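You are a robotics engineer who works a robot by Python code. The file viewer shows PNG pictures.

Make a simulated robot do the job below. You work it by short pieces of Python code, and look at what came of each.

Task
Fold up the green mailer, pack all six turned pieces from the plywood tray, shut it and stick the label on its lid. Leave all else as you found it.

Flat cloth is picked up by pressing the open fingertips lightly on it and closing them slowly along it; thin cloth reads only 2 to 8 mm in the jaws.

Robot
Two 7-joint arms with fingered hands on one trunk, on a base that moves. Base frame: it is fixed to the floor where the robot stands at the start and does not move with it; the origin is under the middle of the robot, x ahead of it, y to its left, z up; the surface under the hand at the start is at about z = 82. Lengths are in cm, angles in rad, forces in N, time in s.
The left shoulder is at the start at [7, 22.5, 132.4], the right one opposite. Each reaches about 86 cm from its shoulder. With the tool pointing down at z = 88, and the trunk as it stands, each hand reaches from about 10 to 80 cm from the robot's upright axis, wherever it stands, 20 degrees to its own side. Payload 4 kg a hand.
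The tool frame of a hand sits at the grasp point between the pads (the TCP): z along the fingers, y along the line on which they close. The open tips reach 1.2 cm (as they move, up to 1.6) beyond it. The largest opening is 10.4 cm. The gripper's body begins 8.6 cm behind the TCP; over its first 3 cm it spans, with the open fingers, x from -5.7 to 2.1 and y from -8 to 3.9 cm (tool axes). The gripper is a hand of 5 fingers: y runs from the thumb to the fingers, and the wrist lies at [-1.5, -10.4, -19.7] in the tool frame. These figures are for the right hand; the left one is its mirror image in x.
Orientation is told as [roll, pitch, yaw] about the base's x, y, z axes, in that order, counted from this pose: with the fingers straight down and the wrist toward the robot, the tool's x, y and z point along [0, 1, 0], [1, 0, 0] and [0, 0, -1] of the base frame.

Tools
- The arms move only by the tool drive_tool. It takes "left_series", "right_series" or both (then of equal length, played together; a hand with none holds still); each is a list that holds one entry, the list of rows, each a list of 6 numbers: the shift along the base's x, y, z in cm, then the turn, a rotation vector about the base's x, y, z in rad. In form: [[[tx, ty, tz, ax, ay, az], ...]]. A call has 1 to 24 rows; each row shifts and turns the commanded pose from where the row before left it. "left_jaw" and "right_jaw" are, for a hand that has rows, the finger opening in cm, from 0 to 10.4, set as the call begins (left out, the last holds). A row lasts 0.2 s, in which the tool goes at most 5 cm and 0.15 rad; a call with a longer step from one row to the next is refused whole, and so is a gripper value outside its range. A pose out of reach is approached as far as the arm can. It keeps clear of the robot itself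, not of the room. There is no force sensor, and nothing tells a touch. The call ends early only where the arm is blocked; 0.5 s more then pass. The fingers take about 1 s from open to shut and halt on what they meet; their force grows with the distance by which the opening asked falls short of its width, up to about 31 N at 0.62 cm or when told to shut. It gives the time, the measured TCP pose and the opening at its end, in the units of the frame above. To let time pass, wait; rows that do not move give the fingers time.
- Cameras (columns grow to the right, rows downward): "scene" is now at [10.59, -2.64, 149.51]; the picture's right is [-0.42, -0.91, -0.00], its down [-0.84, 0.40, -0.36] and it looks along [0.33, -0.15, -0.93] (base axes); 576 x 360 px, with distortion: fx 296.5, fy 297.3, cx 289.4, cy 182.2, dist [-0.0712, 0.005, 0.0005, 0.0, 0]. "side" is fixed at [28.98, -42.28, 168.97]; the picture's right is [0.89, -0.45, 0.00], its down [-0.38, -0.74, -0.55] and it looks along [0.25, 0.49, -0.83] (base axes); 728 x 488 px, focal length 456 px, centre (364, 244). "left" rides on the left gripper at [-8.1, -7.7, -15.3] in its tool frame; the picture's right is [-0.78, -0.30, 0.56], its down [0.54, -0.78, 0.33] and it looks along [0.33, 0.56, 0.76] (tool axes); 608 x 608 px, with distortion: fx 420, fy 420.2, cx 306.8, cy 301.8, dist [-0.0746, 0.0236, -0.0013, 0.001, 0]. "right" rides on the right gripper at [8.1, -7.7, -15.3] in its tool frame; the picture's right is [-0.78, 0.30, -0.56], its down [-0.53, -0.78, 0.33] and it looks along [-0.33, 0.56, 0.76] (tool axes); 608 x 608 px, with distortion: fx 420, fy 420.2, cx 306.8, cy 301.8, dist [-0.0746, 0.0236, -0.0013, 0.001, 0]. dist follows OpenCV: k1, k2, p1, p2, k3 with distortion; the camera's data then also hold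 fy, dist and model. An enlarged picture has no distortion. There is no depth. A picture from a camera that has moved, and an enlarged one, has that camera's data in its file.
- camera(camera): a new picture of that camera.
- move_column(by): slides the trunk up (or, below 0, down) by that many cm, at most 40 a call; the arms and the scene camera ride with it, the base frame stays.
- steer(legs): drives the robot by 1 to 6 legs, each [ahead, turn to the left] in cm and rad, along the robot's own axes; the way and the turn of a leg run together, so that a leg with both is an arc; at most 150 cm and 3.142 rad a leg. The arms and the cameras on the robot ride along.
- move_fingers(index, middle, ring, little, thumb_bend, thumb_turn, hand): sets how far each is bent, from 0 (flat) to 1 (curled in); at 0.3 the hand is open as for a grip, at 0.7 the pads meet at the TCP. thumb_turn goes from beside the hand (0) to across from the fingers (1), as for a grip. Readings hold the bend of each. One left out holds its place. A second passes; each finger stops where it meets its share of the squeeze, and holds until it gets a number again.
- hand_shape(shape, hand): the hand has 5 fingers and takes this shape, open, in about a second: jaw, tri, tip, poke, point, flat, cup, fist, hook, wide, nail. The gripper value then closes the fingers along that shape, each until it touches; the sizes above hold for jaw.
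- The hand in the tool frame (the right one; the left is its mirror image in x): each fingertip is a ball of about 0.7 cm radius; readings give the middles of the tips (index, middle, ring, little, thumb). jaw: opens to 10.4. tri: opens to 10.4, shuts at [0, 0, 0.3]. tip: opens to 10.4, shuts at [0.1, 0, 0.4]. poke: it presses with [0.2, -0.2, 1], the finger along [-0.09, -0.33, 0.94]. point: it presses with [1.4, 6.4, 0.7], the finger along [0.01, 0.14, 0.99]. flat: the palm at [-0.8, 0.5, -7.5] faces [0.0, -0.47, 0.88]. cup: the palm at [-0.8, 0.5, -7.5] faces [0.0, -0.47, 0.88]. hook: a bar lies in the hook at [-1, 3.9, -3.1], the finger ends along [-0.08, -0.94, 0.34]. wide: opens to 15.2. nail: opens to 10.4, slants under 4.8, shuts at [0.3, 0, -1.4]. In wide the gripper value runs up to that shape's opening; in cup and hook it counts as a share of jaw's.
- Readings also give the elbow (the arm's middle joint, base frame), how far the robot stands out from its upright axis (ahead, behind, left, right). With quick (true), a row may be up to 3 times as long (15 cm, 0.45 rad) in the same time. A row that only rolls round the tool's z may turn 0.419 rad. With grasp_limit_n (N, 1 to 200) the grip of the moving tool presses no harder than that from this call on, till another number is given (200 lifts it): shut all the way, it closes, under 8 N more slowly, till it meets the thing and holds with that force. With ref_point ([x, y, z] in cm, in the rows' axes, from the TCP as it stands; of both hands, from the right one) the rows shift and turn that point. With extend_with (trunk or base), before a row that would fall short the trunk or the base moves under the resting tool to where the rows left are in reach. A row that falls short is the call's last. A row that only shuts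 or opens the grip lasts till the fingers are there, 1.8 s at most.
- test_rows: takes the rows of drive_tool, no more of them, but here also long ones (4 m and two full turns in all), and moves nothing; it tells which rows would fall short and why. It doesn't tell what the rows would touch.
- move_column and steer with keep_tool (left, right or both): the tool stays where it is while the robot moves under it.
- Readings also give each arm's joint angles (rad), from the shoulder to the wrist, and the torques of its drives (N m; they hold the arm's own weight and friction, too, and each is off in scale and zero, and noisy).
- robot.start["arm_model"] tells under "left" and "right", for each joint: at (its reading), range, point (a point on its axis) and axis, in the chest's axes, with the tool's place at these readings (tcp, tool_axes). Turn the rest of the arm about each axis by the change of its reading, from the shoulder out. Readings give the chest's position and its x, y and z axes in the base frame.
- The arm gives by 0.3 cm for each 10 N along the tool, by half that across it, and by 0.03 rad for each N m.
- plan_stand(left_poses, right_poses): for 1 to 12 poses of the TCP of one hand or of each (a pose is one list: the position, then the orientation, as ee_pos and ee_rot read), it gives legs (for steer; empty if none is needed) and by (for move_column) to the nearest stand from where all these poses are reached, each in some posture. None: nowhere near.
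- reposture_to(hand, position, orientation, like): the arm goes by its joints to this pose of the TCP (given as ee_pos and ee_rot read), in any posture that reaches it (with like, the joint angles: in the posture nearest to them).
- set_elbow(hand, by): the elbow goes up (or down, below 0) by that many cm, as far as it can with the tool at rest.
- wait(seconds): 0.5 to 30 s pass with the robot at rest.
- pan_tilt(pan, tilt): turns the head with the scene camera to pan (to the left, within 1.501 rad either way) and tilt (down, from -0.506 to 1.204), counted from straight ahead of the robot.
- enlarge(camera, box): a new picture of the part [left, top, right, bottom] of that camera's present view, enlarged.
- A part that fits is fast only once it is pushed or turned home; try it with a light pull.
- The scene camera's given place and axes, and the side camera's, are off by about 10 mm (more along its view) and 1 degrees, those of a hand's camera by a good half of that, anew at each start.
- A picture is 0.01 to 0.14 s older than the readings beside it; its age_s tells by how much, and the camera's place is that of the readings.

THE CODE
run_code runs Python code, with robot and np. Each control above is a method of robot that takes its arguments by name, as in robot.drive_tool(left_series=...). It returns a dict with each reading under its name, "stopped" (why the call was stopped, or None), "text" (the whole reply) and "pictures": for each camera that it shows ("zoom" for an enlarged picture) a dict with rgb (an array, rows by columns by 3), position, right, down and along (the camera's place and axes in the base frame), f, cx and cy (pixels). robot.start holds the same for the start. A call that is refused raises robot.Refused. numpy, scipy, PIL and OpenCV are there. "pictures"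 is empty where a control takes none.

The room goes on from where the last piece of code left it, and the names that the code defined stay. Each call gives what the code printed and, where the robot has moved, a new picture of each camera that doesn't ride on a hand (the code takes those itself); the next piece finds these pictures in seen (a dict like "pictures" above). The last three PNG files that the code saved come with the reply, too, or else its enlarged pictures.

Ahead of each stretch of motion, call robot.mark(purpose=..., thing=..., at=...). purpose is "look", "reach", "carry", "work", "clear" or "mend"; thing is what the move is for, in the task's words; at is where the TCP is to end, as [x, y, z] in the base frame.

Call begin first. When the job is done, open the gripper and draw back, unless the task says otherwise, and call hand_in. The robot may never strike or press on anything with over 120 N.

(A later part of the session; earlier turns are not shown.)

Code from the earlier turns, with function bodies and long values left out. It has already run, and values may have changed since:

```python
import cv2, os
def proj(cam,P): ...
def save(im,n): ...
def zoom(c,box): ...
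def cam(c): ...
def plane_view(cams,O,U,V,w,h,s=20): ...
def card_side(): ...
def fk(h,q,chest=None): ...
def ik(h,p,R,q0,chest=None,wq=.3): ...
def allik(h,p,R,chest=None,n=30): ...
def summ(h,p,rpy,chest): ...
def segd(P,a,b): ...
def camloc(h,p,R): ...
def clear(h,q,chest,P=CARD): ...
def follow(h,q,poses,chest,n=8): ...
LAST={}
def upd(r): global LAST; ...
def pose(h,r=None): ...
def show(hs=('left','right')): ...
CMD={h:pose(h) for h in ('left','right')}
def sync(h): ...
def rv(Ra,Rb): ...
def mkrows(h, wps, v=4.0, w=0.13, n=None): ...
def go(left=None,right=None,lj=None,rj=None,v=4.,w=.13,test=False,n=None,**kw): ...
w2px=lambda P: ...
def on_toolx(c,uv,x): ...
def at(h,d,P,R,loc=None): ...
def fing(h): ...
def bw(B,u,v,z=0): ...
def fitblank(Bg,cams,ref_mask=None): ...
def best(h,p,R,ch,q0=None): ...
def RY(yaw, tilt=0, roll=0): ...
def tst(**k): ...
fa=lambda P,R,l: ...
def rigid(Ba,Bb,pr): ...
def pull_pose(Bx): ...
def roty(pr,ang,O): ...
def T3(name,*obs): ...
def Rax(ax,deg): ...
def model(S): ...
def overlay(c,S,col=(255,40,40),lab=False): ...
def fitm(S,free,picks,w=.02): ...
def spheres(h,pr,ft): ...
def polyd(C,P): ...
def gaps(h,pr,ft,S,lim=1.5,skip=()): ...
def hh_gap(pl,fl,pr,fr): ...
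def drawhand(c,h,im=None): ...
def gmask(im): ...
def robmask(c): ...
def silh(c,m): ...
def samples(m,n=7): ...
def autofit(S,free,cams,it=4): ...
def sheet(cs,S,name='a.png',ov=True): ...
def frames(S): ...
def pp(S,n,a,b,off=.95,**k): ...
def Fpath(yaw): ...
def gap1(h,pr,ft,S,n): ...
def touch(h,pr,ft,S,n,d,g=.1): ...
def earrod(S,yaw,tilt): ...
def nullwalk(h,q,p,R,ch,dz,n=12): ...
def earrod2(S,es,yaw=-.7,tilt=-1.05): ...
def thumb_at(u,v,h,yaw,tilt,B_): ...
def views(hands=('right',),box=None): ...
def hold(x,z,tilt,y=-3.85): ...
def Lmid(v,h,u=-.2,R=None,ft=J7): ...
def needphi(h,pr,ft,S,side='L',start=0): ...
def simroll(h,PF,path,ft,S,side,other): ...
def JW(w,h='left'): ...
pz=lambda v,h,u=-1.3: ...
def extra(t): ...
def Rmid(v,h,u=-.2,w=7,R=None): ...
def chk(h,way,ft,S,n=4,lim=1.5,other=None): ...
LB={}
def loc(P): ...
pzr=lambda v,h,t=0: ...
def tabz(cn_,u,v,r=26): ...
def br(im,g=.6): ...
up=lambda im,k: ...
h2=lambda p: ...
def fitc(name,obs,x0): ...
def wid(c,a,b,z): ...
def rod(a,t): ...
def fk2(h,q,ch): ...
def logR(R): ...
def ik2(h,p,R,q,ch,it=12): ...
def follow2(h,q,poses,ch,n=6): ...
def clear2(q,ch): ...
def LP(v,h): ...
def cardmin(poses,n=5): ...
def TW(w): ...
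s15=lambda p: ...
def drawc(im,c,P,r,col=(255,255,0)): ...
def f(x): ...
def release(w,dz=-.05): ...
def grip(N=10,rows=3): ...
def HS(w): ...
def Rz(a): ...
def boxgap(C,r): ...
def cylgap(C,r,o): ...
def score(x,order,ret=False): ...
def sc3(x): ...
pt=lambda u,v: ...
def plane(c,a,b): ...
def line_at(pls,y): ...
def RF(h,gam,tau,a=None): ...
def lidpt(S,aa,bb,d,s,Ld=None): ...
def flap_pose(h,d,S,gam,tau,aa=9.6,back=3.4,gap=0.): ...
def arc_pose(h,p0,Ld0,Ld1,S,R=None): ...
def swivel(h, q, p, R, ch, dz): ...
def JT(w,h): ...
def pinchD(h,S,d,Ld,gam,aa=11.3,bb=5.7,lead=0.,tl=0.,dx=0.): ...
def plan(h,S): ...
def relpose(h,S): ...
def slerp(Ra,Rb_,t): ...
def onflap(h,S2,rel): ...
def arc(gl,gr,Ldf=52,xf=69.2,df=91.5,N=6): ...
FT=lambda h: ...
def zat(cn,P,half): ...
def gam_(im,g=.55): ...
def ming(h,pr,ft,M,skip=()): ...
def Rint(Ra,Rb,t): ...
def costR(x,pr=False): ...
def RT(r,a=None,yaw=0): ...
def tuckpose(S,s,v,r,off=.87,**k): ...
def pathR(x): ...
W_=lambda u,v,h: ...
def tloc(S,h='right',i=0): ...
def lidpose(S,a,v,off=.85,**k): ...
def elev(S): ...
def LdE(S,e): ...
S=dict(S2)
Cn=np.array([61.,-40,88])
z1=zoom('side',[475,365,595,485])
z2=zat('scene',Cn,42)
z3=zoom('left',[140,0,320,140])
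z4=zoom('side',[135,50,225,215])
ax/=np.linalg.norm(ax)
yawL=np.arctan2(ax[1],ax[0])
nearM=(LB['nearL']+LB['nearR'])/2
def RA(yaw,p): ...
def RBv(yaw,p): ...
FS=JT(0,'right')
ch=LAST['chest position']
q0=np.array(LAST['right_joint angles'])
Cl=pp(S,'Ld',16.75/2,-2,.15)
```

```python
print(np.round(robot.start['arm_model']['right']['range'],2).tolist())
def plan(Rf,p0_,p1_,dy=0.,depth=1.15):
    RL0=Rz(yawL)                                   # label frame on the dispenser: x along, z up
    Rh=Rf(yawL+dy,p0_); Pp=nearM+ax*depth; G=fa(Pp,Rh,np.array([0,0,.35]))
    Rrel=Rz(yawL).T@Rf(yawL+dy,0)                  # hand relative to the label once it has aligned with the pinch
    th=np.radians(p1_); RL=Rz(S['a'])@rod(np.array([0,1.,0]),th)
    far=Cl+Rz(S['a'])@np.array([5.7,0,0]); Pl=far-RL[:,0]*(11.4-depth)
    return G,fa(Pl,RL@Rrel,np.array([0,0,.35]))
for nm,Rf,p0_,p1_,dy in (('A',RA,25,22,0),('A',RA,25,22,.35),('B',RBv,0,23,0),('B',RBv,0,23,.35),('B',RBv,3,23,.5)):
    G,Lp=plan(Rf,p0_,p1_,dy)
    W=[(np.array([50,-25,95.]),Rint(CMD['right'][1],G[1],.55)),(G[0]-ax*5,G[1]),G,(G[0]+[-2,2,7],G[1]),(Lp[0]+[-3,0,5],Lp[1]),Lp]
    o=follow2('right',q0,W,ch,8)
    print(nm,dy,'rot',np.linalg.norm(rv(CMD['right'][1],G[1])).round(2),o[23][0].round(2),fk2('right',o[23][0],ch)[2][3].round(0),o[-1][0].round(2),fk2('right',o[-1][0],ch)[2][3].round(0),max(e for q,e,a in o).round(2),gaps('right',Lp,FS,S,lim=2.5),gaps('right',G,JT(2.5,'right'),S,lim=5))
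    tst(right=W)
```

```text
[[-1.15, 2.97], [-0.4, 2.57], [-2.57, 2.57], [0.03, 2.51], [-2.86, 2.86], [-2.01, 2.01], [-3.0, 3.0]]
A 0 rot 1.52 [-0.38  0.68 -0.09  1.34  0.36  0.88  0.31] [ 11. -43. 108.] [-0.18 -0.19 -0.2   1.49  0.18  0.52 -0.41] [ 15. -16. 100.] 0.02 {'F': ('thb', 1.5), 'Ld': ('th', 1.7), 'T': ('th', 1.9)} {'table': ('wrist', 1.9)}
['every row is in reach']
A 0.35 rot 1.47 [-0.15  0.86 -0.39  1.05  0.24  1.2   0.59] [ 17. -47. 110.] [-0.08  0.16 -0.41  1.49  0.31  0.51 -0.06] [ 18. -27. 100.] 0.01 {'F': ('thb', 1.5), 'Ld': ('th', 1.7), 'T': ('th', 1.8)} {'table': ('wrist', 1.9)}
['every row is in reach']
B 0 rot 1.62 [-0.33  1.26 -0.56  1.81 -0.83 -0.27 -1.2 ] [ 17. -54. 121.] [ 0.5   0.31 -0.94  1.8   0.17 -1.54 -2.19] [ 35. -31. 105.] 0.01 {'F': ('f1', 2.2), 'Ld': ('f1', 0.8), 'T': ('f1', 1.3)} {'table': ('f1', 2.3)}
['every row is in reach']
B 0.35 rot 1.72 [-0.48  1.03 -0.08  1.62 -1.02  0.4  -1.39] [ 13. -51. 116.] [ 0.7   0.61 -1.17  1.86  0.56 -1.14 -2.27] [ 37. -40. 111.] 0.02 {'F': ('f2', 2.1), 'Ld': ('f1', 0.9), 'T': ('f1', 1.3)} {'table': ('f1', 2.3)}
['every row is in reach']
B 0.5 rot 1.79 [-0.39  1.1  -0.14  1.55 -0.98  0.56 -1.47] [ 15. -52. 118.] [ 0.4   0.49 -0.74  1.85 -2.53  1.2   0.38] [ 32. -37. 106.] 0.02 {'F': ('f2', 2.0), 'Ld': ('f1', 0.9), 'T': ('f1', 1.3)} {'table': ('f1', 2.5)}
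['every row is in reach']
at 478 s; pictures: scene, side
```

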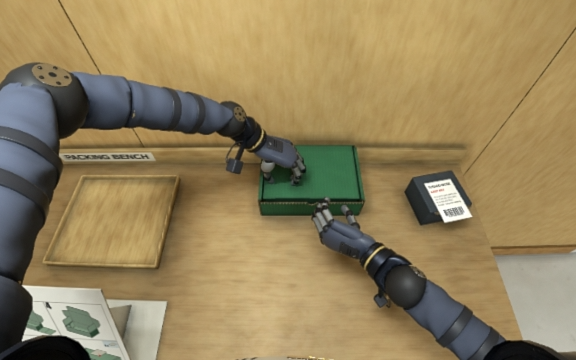

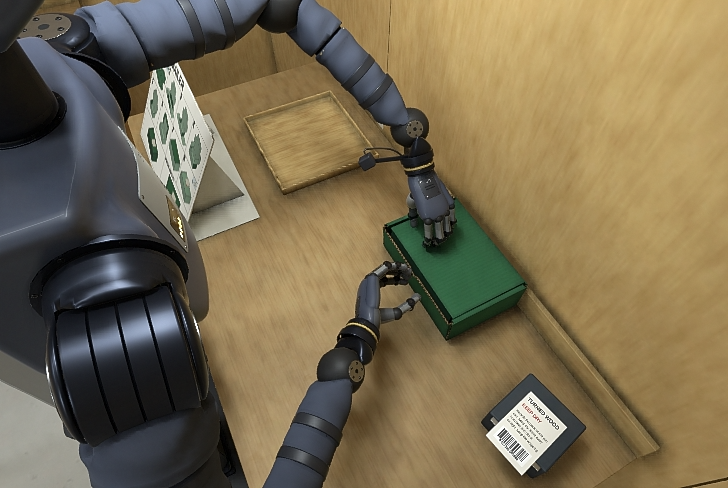

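```python
G,Lp=plan(RBv,0,23,.15)
def RLt(r,yaw=0,t=0): # left hand side-on, leaning r degrees with its wrist toward the robot
    return Rz(S['a']+yaw)@rod(np.array([0,1.,0]),-np.radians(r))@RY(-np.pi/2,t)
FT2=JT(2,'left')
th=np.radians(23); far=Cl+np.array([5.7,0,0]); nL=np.array([np.sin(th),0,np.cos(th)]); dL_=np.array([-np.cos(th),0,np.sin(th)])
for r,yw in ((15,0),(20,0),(25,0),(20,-.2),(25,-.25)):
    tk=fa(far+dL_*1.4+nL*.7+[0,-.8,0],RLt(r,yw),FT2[0]); C,rr,nm=spheres('left',tk,FT2)
    o=follow2('left',np.array(LAST['left_joint angles']),[(tk[0]+[-1,7,5],tk[1]),tk],ch,6)
    print(r,yw,tk[0].round(1),'wall',round(float((80.2-C[:,0]-rr).min()),1),hh_gap(tk,FT2,Lp,FS),(tk[0]+FT2@tk[1].T)[:,2].round(2),o[-1][0].round(2),round(o[-1][1],2),round(float(clear2(o[-1][0],ch)),1))
pre=(G[0]-ax*4.5,G[1])
WRl=[(np.array([51,-20,95.5]),Rint(CMD['right'][1],G[1],.35)),(np.array([49.5,-33,93.]),Rint(CMD['right'][1],G[1],.8)),pre]
chk('right',WRl,JT(2.6,'right'),S,n=3,lim=3); print(G[0],pre[0]); tst(right=WRl+[G])
for q,e,a in follow2('right',q0,WRl+[G],ch,3): print(q.round(2),round(e,2),fk2('right',q,ch)[2][3].round(0))
```

```text
15 0 [75.5 -6.4 91.8] wall 0.3 ('palm', 'tip4', 4.8) [91.27 91.72 92.55 94.23 91.49] [ 1.45  0.01 -2.22  0.84 -0.52  0.47  1.73] 0.0 16.4
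20 0 [75.4 -6.4 91.9] wall 0.5 ('cam', 'palm', 4.2) [91.27 91.86 92.82 94.59 91.54] [ 1.48  0.03 -2.26  0.96 -0.55  0.32  1.75] 0.0 16.8
25 0 [75.4 -6.4 91.9] wall 0.8 ('cam', 'palm', 3.5) [91.27 92.   93.09 94.92 91.59] [ 1.51  0.04 -2.32  1.05 -0.58  0.17  1.77] 0.0 17.3
20 -0.2 [75.7 -6.5 91.9] wall 0.6 ('palm', 'tip4', 4.4) [91.27 91.86 92.82 94.59 91.54] [ 1.39  0.03 -2.1   0.79 -0.55  0.57  1.46] 0.0 15.4
25 -0.25 [75.7 -6.5 91.9] wall 1.0 ('palm', 'tip4', 3.9) [91.27 92.   93.09 94.92 91.59] [ 1.38  0.08 -2.07  0.87 -0.59  0.5   1.38] 0.0 15.0
[ 52.  -41.8  89.6] {'table': ('f1', 2.3)} 
[ 56.42 -40.89  89.56] [ 52.01 -41.8   89.56]
['every row is in reach']
[-0.26  0.78 -0.6   2.11 -0.43 -0.15 -0.71] 0.0 [ 14. -45. 109.]
[-0.33  0.91 -0.57  2.16 -0.49 -0.17 -0.76] 0.01 [ 13. -48. 112.]
[-0.44  1.03 -0.49  2.21 -0.56 -0.17 -0.81] 0.01 [ 13. -50. 116.]
[-0.55  1.12 -0.39  2.18 -0.67 -0.16 -0.87] 0.02 [ 12. -52. 119.]
[-0.7   1.18 -0.24  2.14 -0.8  -0.14 -0.93] 0.02 [ 12. -53. 121.]
[-0.85  1.18 -0.09  2.08 -0.94 -0.11 -1.01] 0.01 [ 10. -53. 123.]
[-0.84  1.14 -0.04  1.99 -1.01 -0.04 -1.05] 0.0 [ 10. -53. 122.]
[-0.81  1.08  0.    1.89 -1.08  0.04 -1.11] 0.0 [  9. -52. 120.]
[-0.75  1.    0.05  1.79 -1.15  0.15 -1.2 ] 0.0 [  8. -50. 118.]
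[-0.68  1.05 -0.04  1.77 -1.15  0.11 -1.15] 0.0 [ 10. -51. 118.]
[-0.6   1.1  -0.14  1.76 -1.15  0.07 -1.11] 0.0 [ 12. -52. 119.]
[-0.49  1.15 -0.25  1.74 -1.14  0.03 -1.07] 0.01 [ 14. -52. 119.]
at 478 s; pictures: scene, side
```

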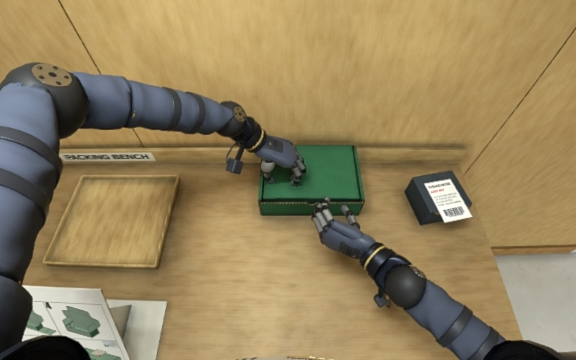

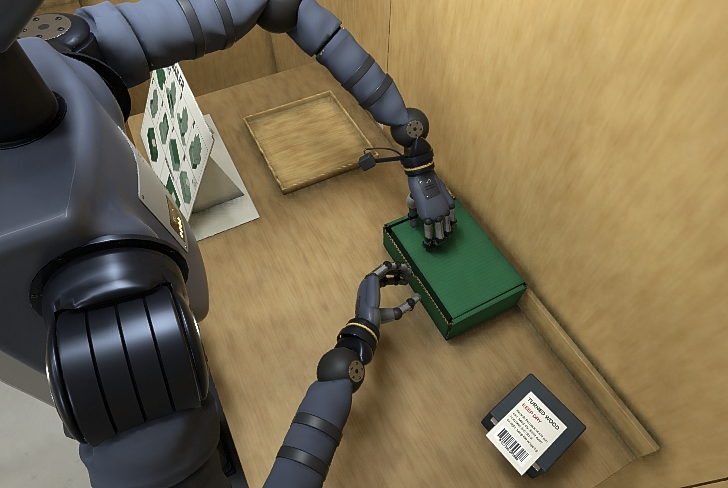

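```python
pl0,Rl0=CMD['left']
robot.mark(purpose='reach',thing='label (the left hand draws the mailer off the rail meanwhile)',at=[float(x) for x in pre[0]])
WRl=[(np.array([48.5,-20,95.5]),Rint(CMD['right'][1],G[1],.35)),(np.array([48.5,-33,93.]),Rint(CMD['right'][1],G[1],.8)),pre]
go(left=[(pl0+[-6,0,.1],Rl0)],right=WRl,rj=2.4,v=3.,w=.11)
V=views(('left',)); S1=autofit({**S,'x':S['x']-5.7},['x','y','a','K','F'],V); sheet(V+[cam('right')],S1,ov=False,name='e.png')
print(LAST['right_fingertips'],LAST['right_joint angles'])
```

```text
left at [59.91  1.89 90.78] [ 0.   -0.01 -1.56] err [-0.06  0.07  0.06] [-0.01 -0.    0.  ] w 3.93
right at [ 52.02 -42.    89.34] [-1.86  1.57  1.64] err [ 0.01 -0.2  -0.22] [0. 0. 0.] w 2.4
{'x': 68.32, 'y': -4.84, 'a': 0.066, 'K': 85.5, 'F': 85.3} n 196 med 0.08
[[0.59, 1.85, 0.36], [-1.11, 1.87, 0.37], [-2.8, 1.84, 0.08], [-4.16, 2.21, -1.21], [0.0, -2.0, 0.27]] [-0.749, 0.993, 0.051, 1.777, -1.103, 0.162, -1.248]
at 482 s; pictures: scene, side, e.png, h_e.png
```

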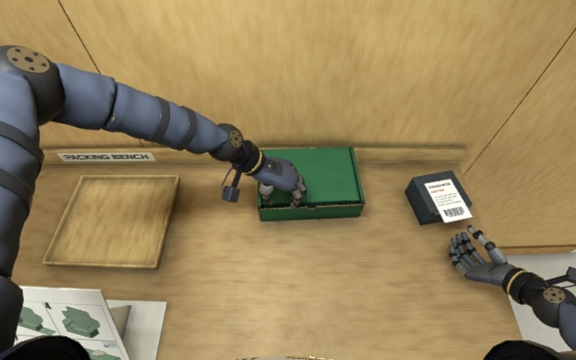

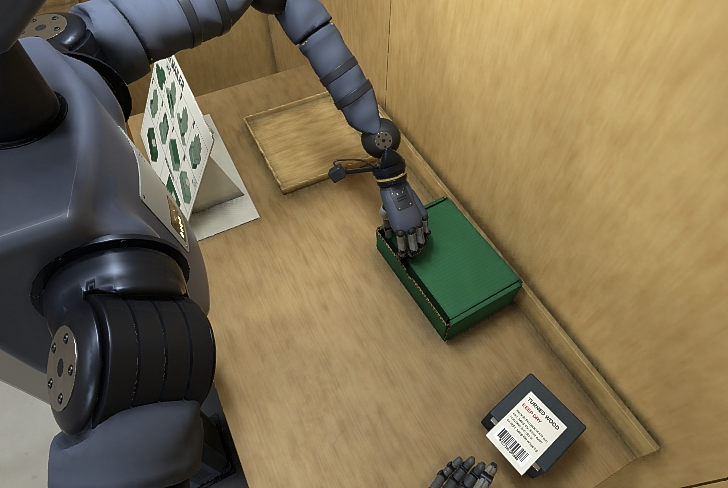

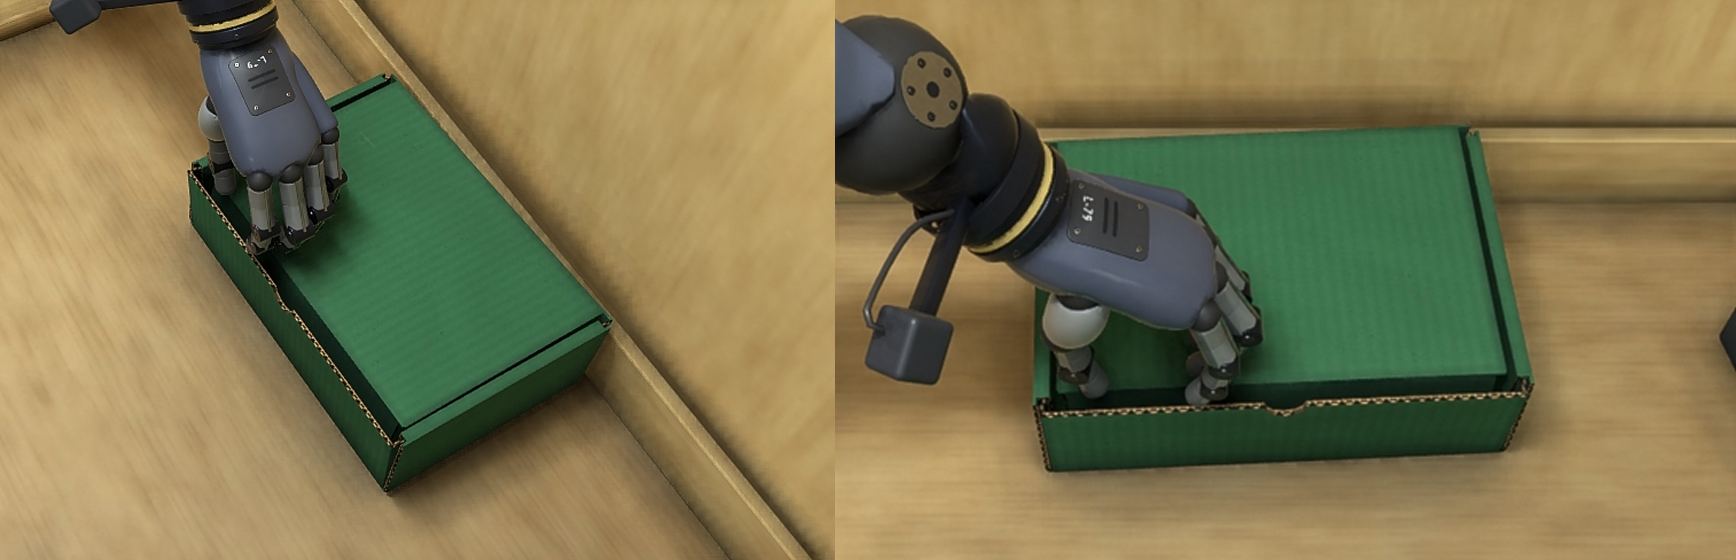

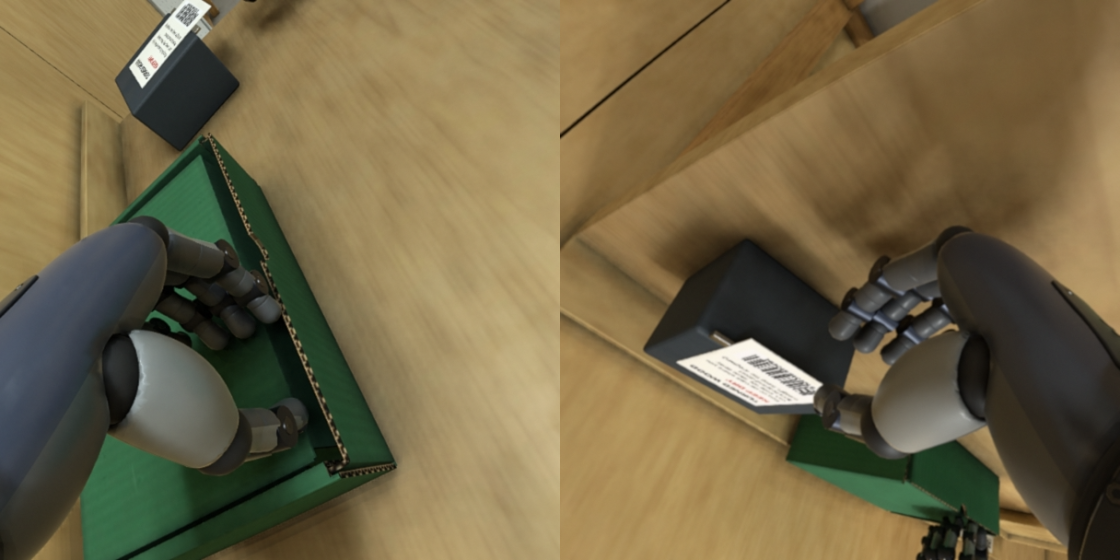

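```python
S=dict(S1)
def marks(c,pts,rad=None):
    im=c['rgb'].copy()
    for P,col,r_ in pts:
        u=proj(c,np.array([P]))[0]; cv2.circle(im,(int(round(u[0])),int(round(u[1]))),max(3,int(r_*c['f']/((P-c['position'])@c['along']))),col,1,cv2.LINE_AA)
    return im
p,R=pose('right'); TP=p+FT('right')@R.T; print(TP.round(2))
pts=[(LB[k],(255,0,0),0) for k in ('farL','farR','nearL','nearR','plateL','plateR')]+[(t,(0,255,255),.7) for t in TP]
zs=[zoom('right',[110,290,370,490]),zoom('left',[130,0,310,130]),zat('scene',np.array([56,-41,89.5]),36)]
save(np.hstack([cv2.resize(gam_(marks(c,pts),.75),(int(620*c['rgb'].shape[1]/c['rgb'].shape[0]),620),interpolation=cv2.INTER_AREA) for c in zs]),'f.png')
```

```text
[[ 52.56 -42.42  87.49]
 [ 51.98 -40.82  87.47]
 [ 51.12 -39.34  87.51]
 [ 49.43 -38.52  87.14]
 [ 52.27 -41.91  91.34]]
at 482 s; pictures: none, as the robot has not moved
```

View /tmp/f.png

```text
The path /tmp/f.png does not exist. Please provide a valid path.
```

```python
import os
print(os.getcwd(),os.path.getsize('f.png'))
for i,c in enumerate(zs): save(gam_(marks(c,pts),.75),'g%d.png'%i)
```

```text
/workdir/runs/start0 1395733
at 482 s; pictures: g0.png, g1.png, g2.png
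```

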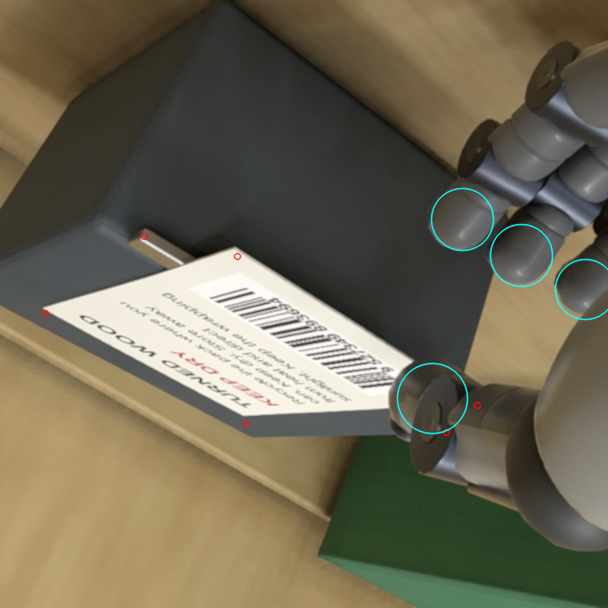

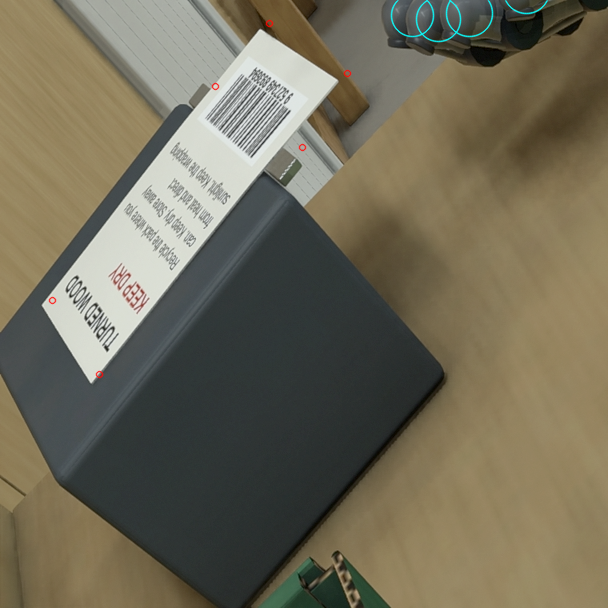

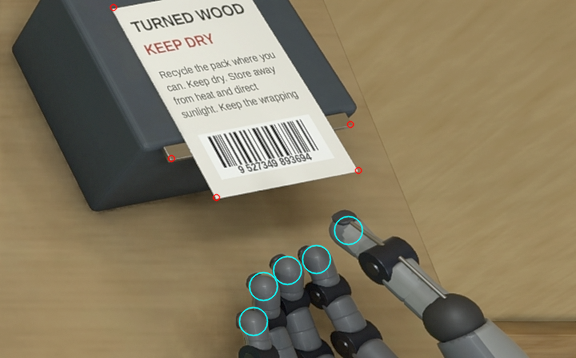

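```python
Cl=pp(S,'Ld',16.75/2,-2,.15); ex=Rz(S['a'])@np.array([1.,0,0]); ey=Rz(S['a'])@np.array([0,1.,0]); ez=np.array([0,0,1.])
far=Cl+5.7*ex; nL=np.sin(th)*ex+np.cos(th)*ez; dL_=-np.cos(th)*ex+np.sin(th)*ez
RK=RLt(22,-.2); tk=fa(far+dL_*1.9+nL*.7-.8*ey,RK,FT2[0]); C,rr,nm=spheres('left',tk,FT2); print(Cl,tk[0],'wall',(80.2-C[:,0]-rr).min())
pl0,Rl0=CMD['left']; waitL=(tk[0]+[-3,9.5,4.],RK)
WLw=[(pl0+[.3,0,2.5],Rl0),waitL]
robot.mark(purpose='reach',thing='label',at=[float(x) for x in G[0]])
go(left=WLw,right=[(G[0]+[0,.1,-.03],G[1])],lj=2,v=2.,w=.08,n=7)
p,R=pose('right'); TP=p+FT('right')@R.T; print(TP.round(2))
save(gam_(zoom('right',[180,250,400,470])['rgb'],.75),'g0.png')
V=views(('left',)); sheet(V,S,ov=False,name='e.png')
```

```text
[69.3  -6.78 90.11] [74.22 -5.77 92.11] wall 2.119082254593425
left at [71.04  3.88 96.  ] [ 0.38  0.   -1.7 ] err [-0.18  0.15 -0.11] [0. 0. 0.] w 1.95
right at [ 56.47 -40.92  89.26] [-1.83  1.57  1.66] err [ 0.05 -0.13 -0.27] [ 0.  0. -0.] w 2.4
[[ 57.01 -41.34  87.41]
 [ 56.43 -39.74  87.4 ]
 [ 55.58 -38.26  87.43]
 [ 53.89 -37.43  87.07]
 [ 56.72 -40.84  91.26]]
at 484 s; pictures: scene, side, g0.png, e.png, h_e.png
```

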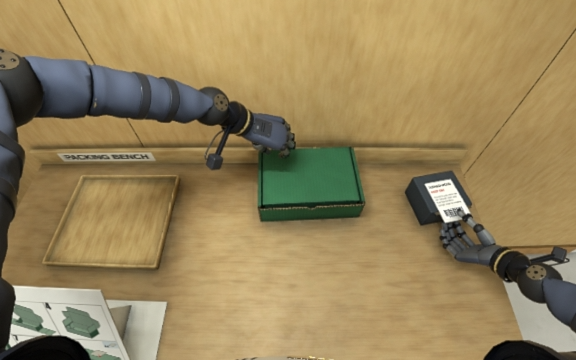

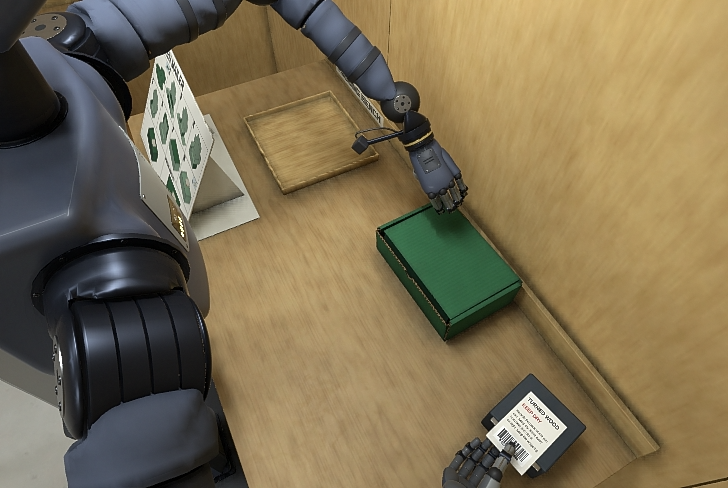

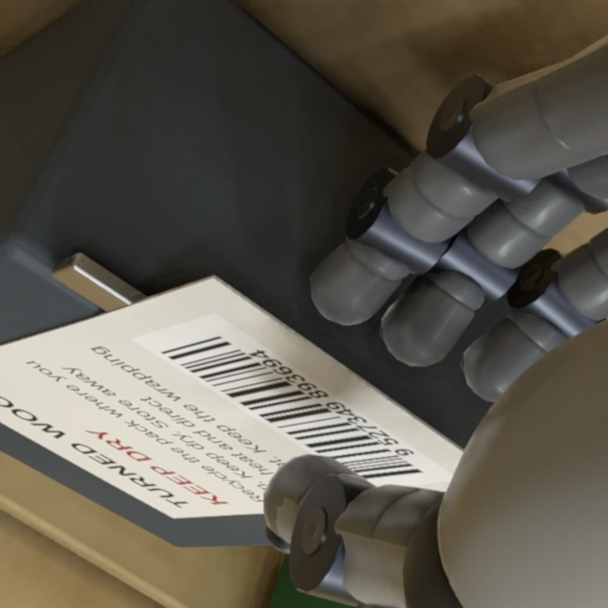

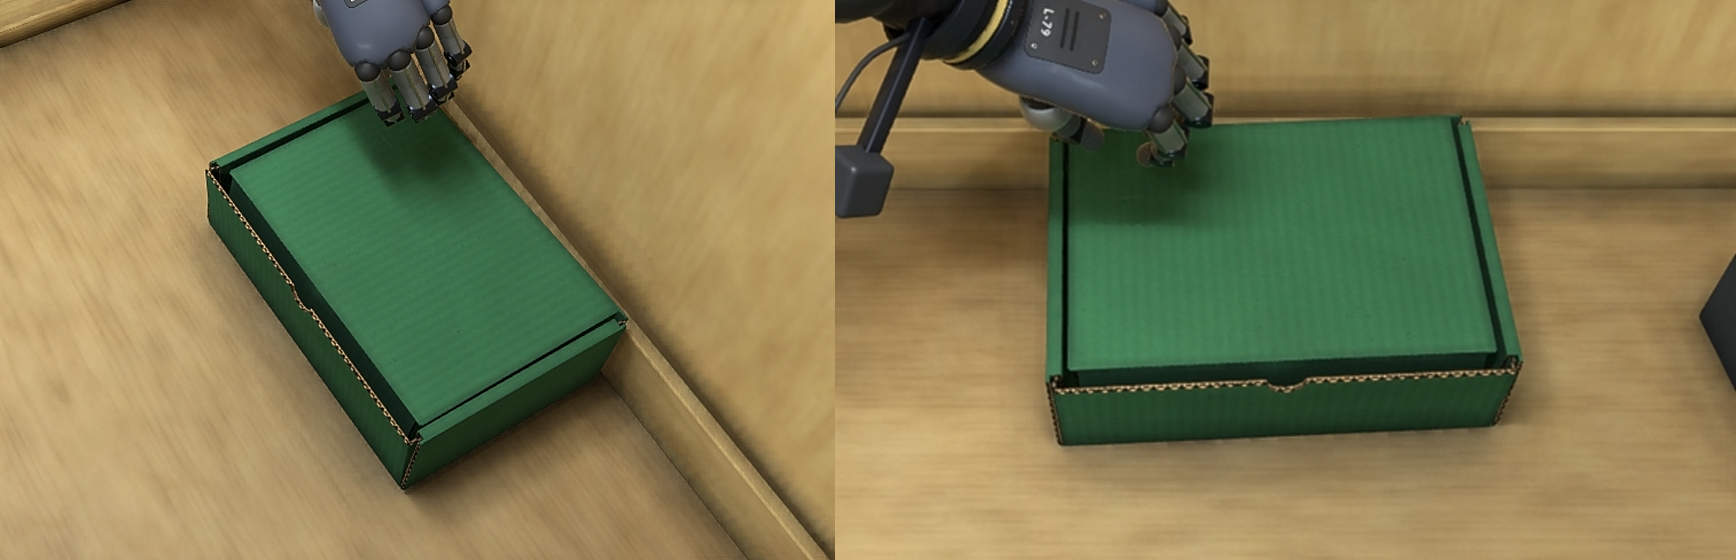

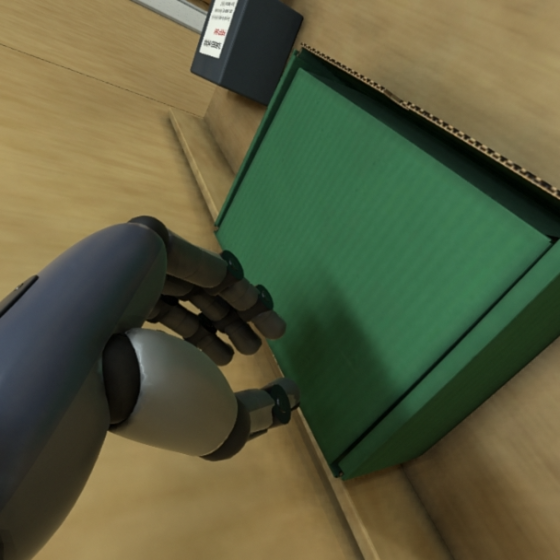

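```python
robot.mark(purpose='reach',thing='label',at=[float(x) for x in CMD['right'][0]])
p,R=CMD['right']
go(right=[(p+[0,0,.05],R)],rj=0,n=4,grasp_limit_n=20)
print(LAST['right_fingertips'],LAST['right_bend'])
save(gam_(zoom('right',[130,230,400,500])['rgb'],.75),'g0.png'); save(zat('scene',np.array([59,-40,89.5]),40)['rgb'],'g1.png')
```

```text
right at [ 56.44 -40.83  89.62] [-1.98  1.57  1.52] err [ 0.02 -0.04  0.04] [ 0. -0. -0.] w 0.0
[[0.69, 0.5, 0.41], [-1.22, 0.53, 0.21], [-2.87, 0.25, -0.04], [-4.21, 0.29, -1.2], [0.03, -0.45, 0.18]] [0.71, 0.71, 0.71, 0.71, 0.71, 1.0]
at 486 s; pictures: scene, side, g0.png, g1.png
```

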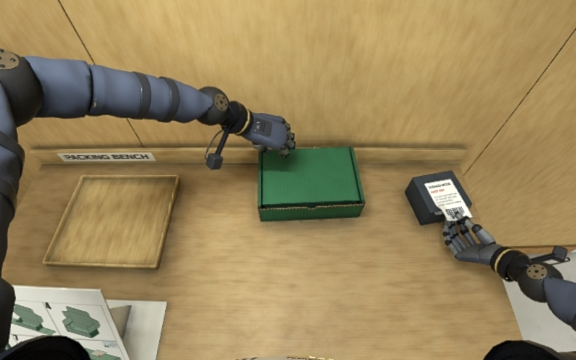

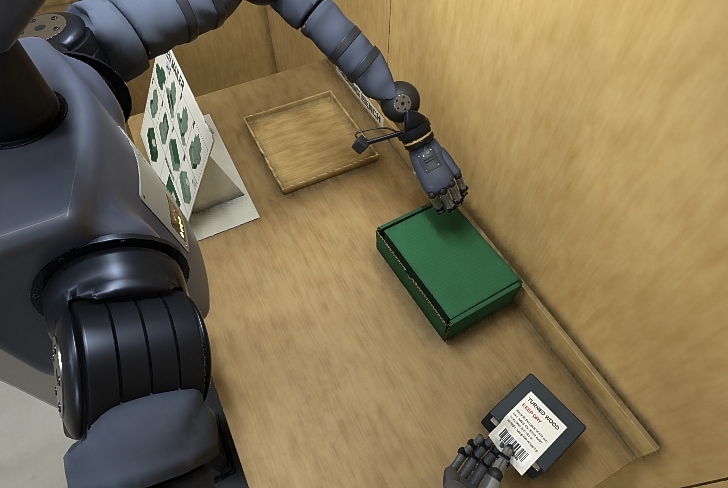

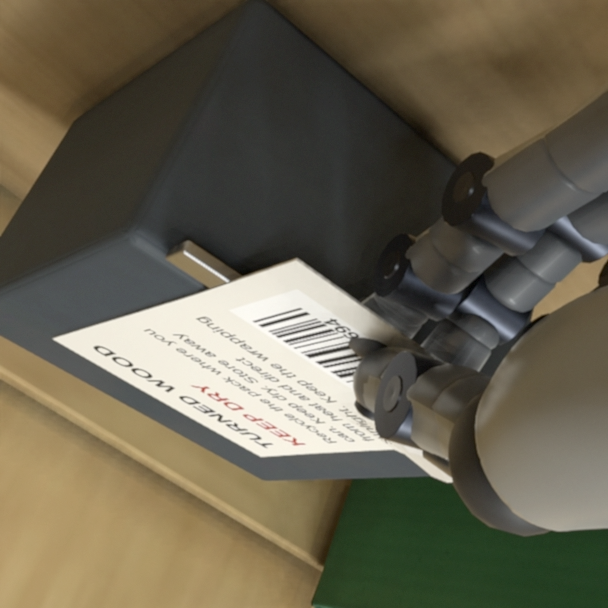

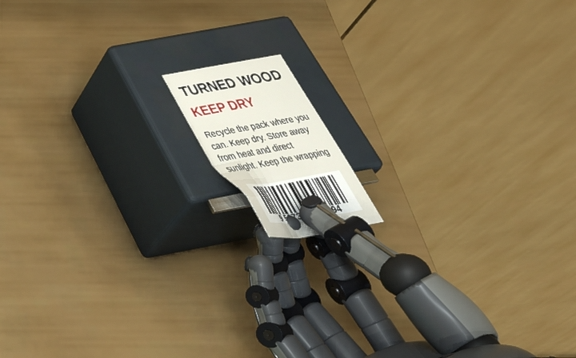

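```python
p,R=CMD['right']; P0g=p.copy(); lat=np.array([-ax[1],ax[0],0]); Rp=lambda d:rod(lat,np.radians(d))@G[1]
PE=[(p+[0,0,1.5]+ax*.15,Rp(8)),(p+[0,0,4.2]+ax*1.2,Rp(18))]
robot.mark(purpose='work',thing='label (peel it off the dispenser)',at=[float(x) for x in PE[-1][0]])
go(right=PE,v=.7,w=.06)
print(LAST['right_fingertips'])
save(gam_(zoom('right',[100,200,420,520])['rgb'],.75),'g0.png'); save(zat('scene',np.array([59,-40,91]),40)['rgb'],'g1.png'); save(gam_(zoom('left',[180,0,340,120])['rgb'],.75),'g2.png')
```

```text
right at [ 57.46 -40.71  93.51] [-0.17  1.26 -2.95] err [-0.14 -0.16 -0.27] [ 0. -0. -0.] w 0.0
[[0.65, 0.4, 0.35], [-1.12, 0.71, 0.39], [-2.87, 0.25, -0.04], [-4.21, 0.29, -1.2], [-0.07, -0.44, 0.23]]
at 488 s; pictures: scene, side, g0.png, g1.png, g2.png
```

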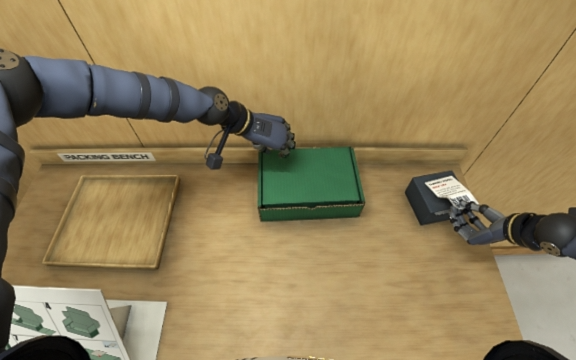

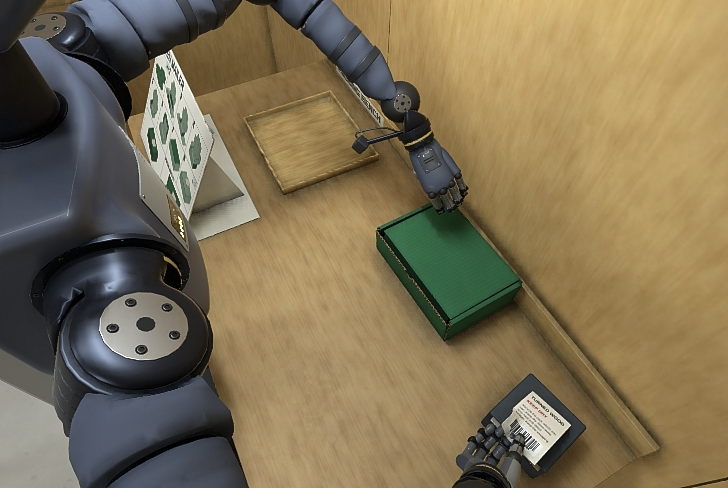

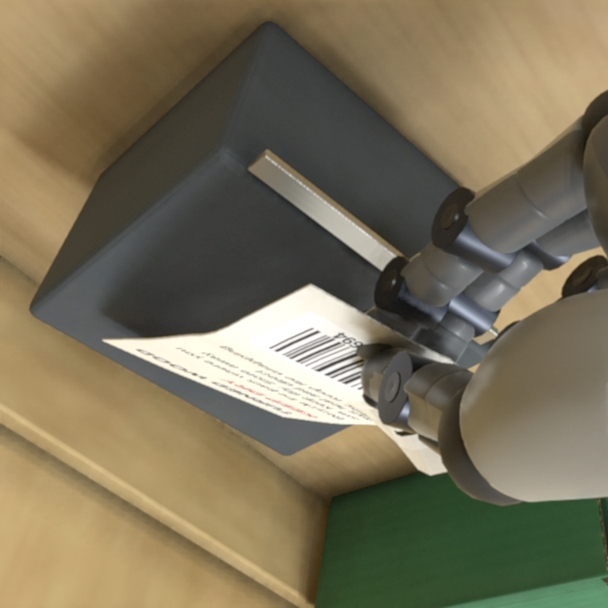

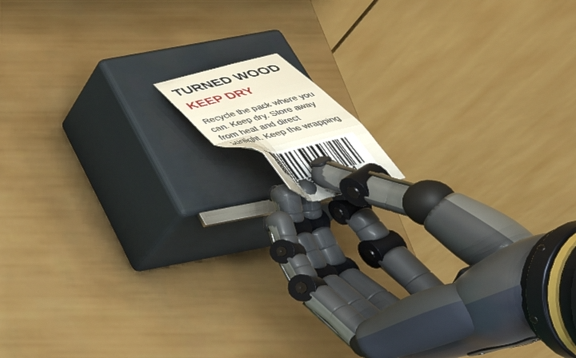

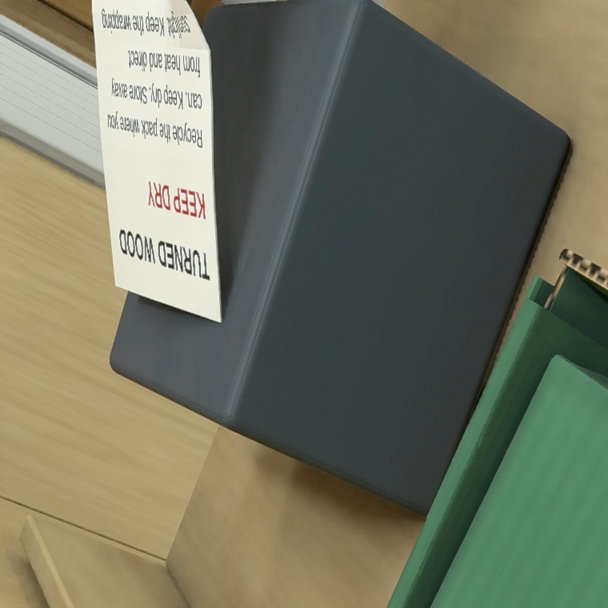

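```python
zr=zoom('right',[100,200,420,520]); zs_=zat('scene',np.array([59,-40,91]),40); zl=zoom('left',[180,0,340,120]); zd=zoom('side',[470,375,590,480]); save(zd['rgb'],'g0.png')
def ray(c,u): d=c['along']+c['right']*(u[0]-c['cx'])/c['f']+c['down']*(u[1]-c['cy'])/c.get('fy',c['f']); return np.array(c['position']),d/np.linalg.norm(d)
print({k:v for k,v in zs_.items() if k not in('rgb','raw')})
```

```text
{'position': array([ 23.24,  -0.51, 152.86]), 'right': array([ 0.01, -1.  , -0.01]), 'down': array([-0.83, -0.  , -0.56]), 'along': array([ 0.56,  0.01, -0.83]), 'f': 1283.1, 'cx': -440.9, 'cy': 81.6, 'age_s': 0.047}
at 488 s; pictures: g0.png
```

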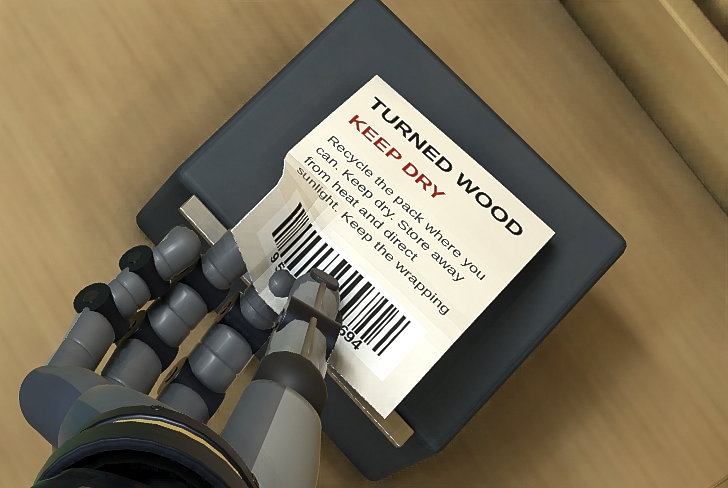

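```python
fR=T3('farR',(zr,(103,340)),(zs_,(295,57)),(zl,(116,286)),(zd,(555,232)))
fL=T3('farL',(zs_,(154,83)),(zl,(221,321)),(zd,(378,75)))
nR=T3('nearR',(zr,(311,285)),(zs_,(404,178)),(zd,(385,419)))
nLc=T3('nearL',(zr,(430,475)),(zs_,(302,196)),(zd,(231,230)))
kk=T3('kinkL',(zs_,(214,146)),(zd,(286,156)))
p,R=pose('right'); LOC={k:R.T@(v-p) for k,v in dict(fR=fR,fL=fL,nR=nR,nL=nLc).items()}; print(LOC, np.linalg.norm(fR-fL))
e=fL-fR; print('far edge yaw',np.arctan2(-e[0],e[1]),'roll',np.degrees(np.arcsin(e[2]/np.linalg.norm(e))))
```

```text
Traceback (most recent call last):
  File "code223", line 2, in <module>
    fR=T3('farR',(zr,(103,340)),(zs_,(295,57)),(zl,(116,286)),(zd,(555,232)))
  File "code36", line 4, in T3
    P,e=tri(obs); print(name,P.round(2),np.round(e,2)); return P
        ~~~^^^^^
  File "code3", line 25, in tri
    d=ray(cam,uv); M=np.eye(3)-np.outer(d,d); A+=M;b+=M@cam['position']
                     ~~~~~~~~~^~~~~~~~~~~~~~
ValueError: operands could not be broadcast together with shapes (3,3) (6,6)
at 488 s; pictures: none, as the robot has not moved
```

```python
def ray(c,u):
    x=np.array([(u[0]-c['cx'])/c['f'],(u[1]-c['cy'])/c.get('fy',c['f'])])
    if c.get('dist') is not None and np.any(c['dist']): x=cv2.undistortPoints(x.reshape(1,1,2),np.eye(3),np.array(c['dist'],float)).ravel()
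    d=np.array(c['along'])+np.array(c['right'])*x[0]+np.array(c['down'])*x[1]; return d/np.linalg.norm(d)
fR=T3('farR',(zr,(103,340)),(zs_,(295,57)),(zl,(116,286)),(zd,(555,232)))
fL=T3('farL',(zs_,(154,83)),(zl,(221,321)),(zd,(378,75)))
nR=T3('nearR',(zr,(311,285)),(zs_,(404,178)),(zd,(385,419)))
nLc=T3('nearL',(zr,(430,475)),(zs_,(302,196)),(zd,(231,230)))
kk=T3('kinkL',(zs_,(214,146)),(zd,(286,156)))
p,R=pose('right'); LOC={k:R.T@(v-p) for k,v in dict(fR=fR,fL=fL,nR=nR,nL=nLc).items()}; print(LOC, np.linalg.norm(fR-fL))
e=fL-fR; print('far edge yaw',np.arctan2(-e[0],e[1]),'roll',np.degrees(np.arcsin(e[2]/np.linalg.norm(e))))
```

```text
farR [ 67.96 -42.81  90.55] [0.05 0.7  0.39 0.43]
farL [ 66.48 -35.13  89.56] [0.09 0.08 0.05]
nearR [ 57.57 -44.43  93.84] [0.09 0.09 0.08]
nearL [ 56.71 -38.05  95.03] [1.41 0.9  0.77]
kinkL [ 60.57 -36.1   91.99] [0.03 0.03]
{'fR': array([ 5.67, -0.22,  9.55]), 'fL': array([-2.  ,  0.72, 11.12]), 'nR': array([ 3.52, -0.13, -1.25]), 'nL': array([-2.83, -1.37, -0.23])} 7.885521159687634
far edge yaw 0.18995031152185024 roll -7.205814198556197
at 488 s; pictures: none, as the robot has not moved
```

```python
fR=T3('farR',(zr,(103,340)),(zl,(116,286)),(zd,(555,232)))
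LOC['fR']=R.T@(fR-p); e=fL-fR; ywl=np.arctan2(-e[0],e[1]); print('yaw',ywl,'roll',np.degrees(np.arcsin(e[2]/np.linalg.norm(e))),np.linalg.norm(e))
fm=(LOC['fR']+LOC['fL'])/2
Rlay=Rz(S['a'])@rod(np.array([0,1.,0]),np.radians(22))@Rz(ywl).T@G[1]
lay=fa(far,Rlay,fm); hovR=(lay[0]+[-.3,0,2.5],Rlay)
print(lay[0],gaps('right',lay,FT('right'),S,lim=3),hh_gap(pose('left'),FT('left'),lay,FT('right')),[(lay[0]+Rlay@LOC[k]).round(2) for k in('fL','fR','nR')])
p0,R0r=CMD['right']
CA=[(p0+[.3,2,3.8],Rint(R0r,Rlay,.15)),(np.array([61,-25,99.]),Rint(R0r,Rlay,.55)),(hovR[0]+[-.7,-4,1],Rlay),hovR]
chk('right',CA,FT('right'),S,n=3,lim=3,other=(pose('left'),FT('left')))
o=follow2('right',np.array(LAST['right_joint angles']),CA+[lay],ch,2)
for q,e_,a in o: print(q.round(2),round(e_,2),fk2('right',q,ch)[2][3].round(0))
tst(right=CA+[lay])
```

```text
farR [ 68.22 -42.51  90.38] [0.11 0.1  0.13]
yaw 0.23164700279035183 roll -6.159673542569925 7.620507298634221
[65.2  -6.6  94.37] {'F': ('f1', 2.3), 'Ld': ('f1', 0.9), 'T': ('f1', 1.3)} ('f0', 'tip2', 5.5) [array([74.69, -2.63, 89.65]), array([ 75.28, -10.18,  90.57]), array([ 64.73, -10.29,  94.8 ])]
[ 1.07  1.54 -1.79  1.98  0.94 -0.34 -2.66] 0.0 [ 21. -55. 131.]
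[ 1.1   1.56 -1.76  2.05  0.94 -0.42 -2.63] 0.0 [ 21. -56. 131.]
[ 1.12  1.41 -1.73  2.15  0.69 -0.63 -2.26] 0.0 [ 25. -55. 129.]
[ 1.13  1.21 -1.69  2.19  0.61 -0.86 -2.05] 0.03 [ 31. -53. 126.]
[ 1.12  0.95 -1.66  2.14  0.57 -1.06 -1.89] 0.02 [ 37. -48. 123.]
[ 1.12  0.69 -1.64  2.03  0.57 -1.21 -1.78] 0.02 [ 43. -42. 121.]
[ 1.11  0.63 -1.64  1.99  0.56 -1.23 -1.77] 0.0 [ 44. -40. 120.]
[ 1.11  0.56 -1.64  1.94  0.56 -1.24 -1.75] 0.0 [ 44. -38. 119.]
[ 1.09  0.56 -1.65  1.91  0.53 -1.22 -1.75] 0.0 [ 44. -38. 119.]
[ 1.07  0.55 -1.66  1.88  0.51 -1.19 -1.75] 0.0 [ 44. -38. 118.]
['every row is in reach']
at 488 s; pictures: scene, side
```

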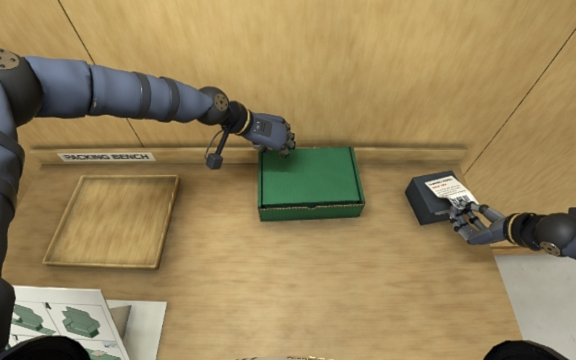

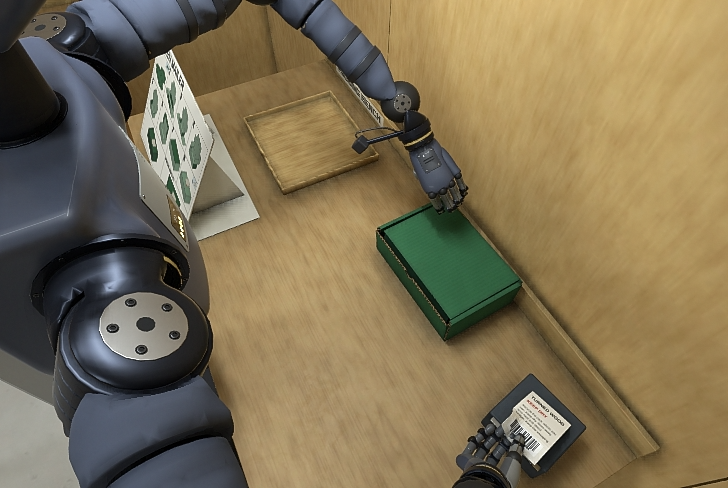

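```python
hovR=(lay[0]+[-.3,0,3.2],Rlay)
CA=[(p0+[.6,1,4.],Rint(R0r,Rlay,.12)),(np.array([61,-25,99.5]),Rint(R0r,Rlay,.55)),(hovR[0]+[-.7,-4,.8],Rlay),hovR]
robot.mark(purpose='carry',thing='label',at=[float(x) for x in hovR[0]])
go(right=CA,v=2.4,w=.08)
print(LAST['right_fingertips'],LAST['right_joint angles'])
p,R=pose('right'); cm=p+R@fm*.55
zr=zoom('right',[100,200,420,520]); zs_=zat('scene',cm,45); zd=zat('side',cm,60); zl=cam('left')
PR={k:p+R@v for k,v in LOC.items()}; pts=[(v,(255,0,0),0) for v in PR.values()]
save(np.hstack([marks(zs_,pts),np.zeros((360,4,3),np.uint8)]),'g0.png'); save(marks(zd,pts),'g1.png'); save(np.hstack([marks(zl,pts),marks(zr,pts)]),'g2.png')
```

```text
right at [64.82 -6.72 97.3 ] [-0.13  1.19 -3.09] err [-0.08 -0.12 -0.27] [ 0.   -0.01 -0.  ] w 0.0
[[0.2, 0.5, 0.37], [-1.11, 0.61, 0.27], [-2.87, 0.25, -0.04], [-4.21, 0.29, -1.2], [-0.12, -0.4, 0.14]] [1.124, 0.571, -1.655, 1.96, 0.557, -1.244, -1.735]
Traceback (most recent call last):
  File "code226", line 10, in <module>
    save(np.hstack([marks(zs_,pts),np.zeros((360,4,3),np.uint8)]),'g0.png'); save(marks(zd,pts),'g1.png'); save(np.hstack([marks(zl,pts),marks(zr,pts)]),'g2.png')
         ~~~~~~~~~^^^^^^^^^^^^^^^^^^^^^^^^^^^^^^^^^^^^^^^^^^^^^^^
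ValueError: all the input array dimensions except for the concatenation axis must match exactly, but along dimension 0, the array at index 0 has size 358 and the array at index 1 has size 360
at 491 s; pictures: scene, side, 1099_zoom.png, 1101_zoom.png, 1103_zoom.png
```

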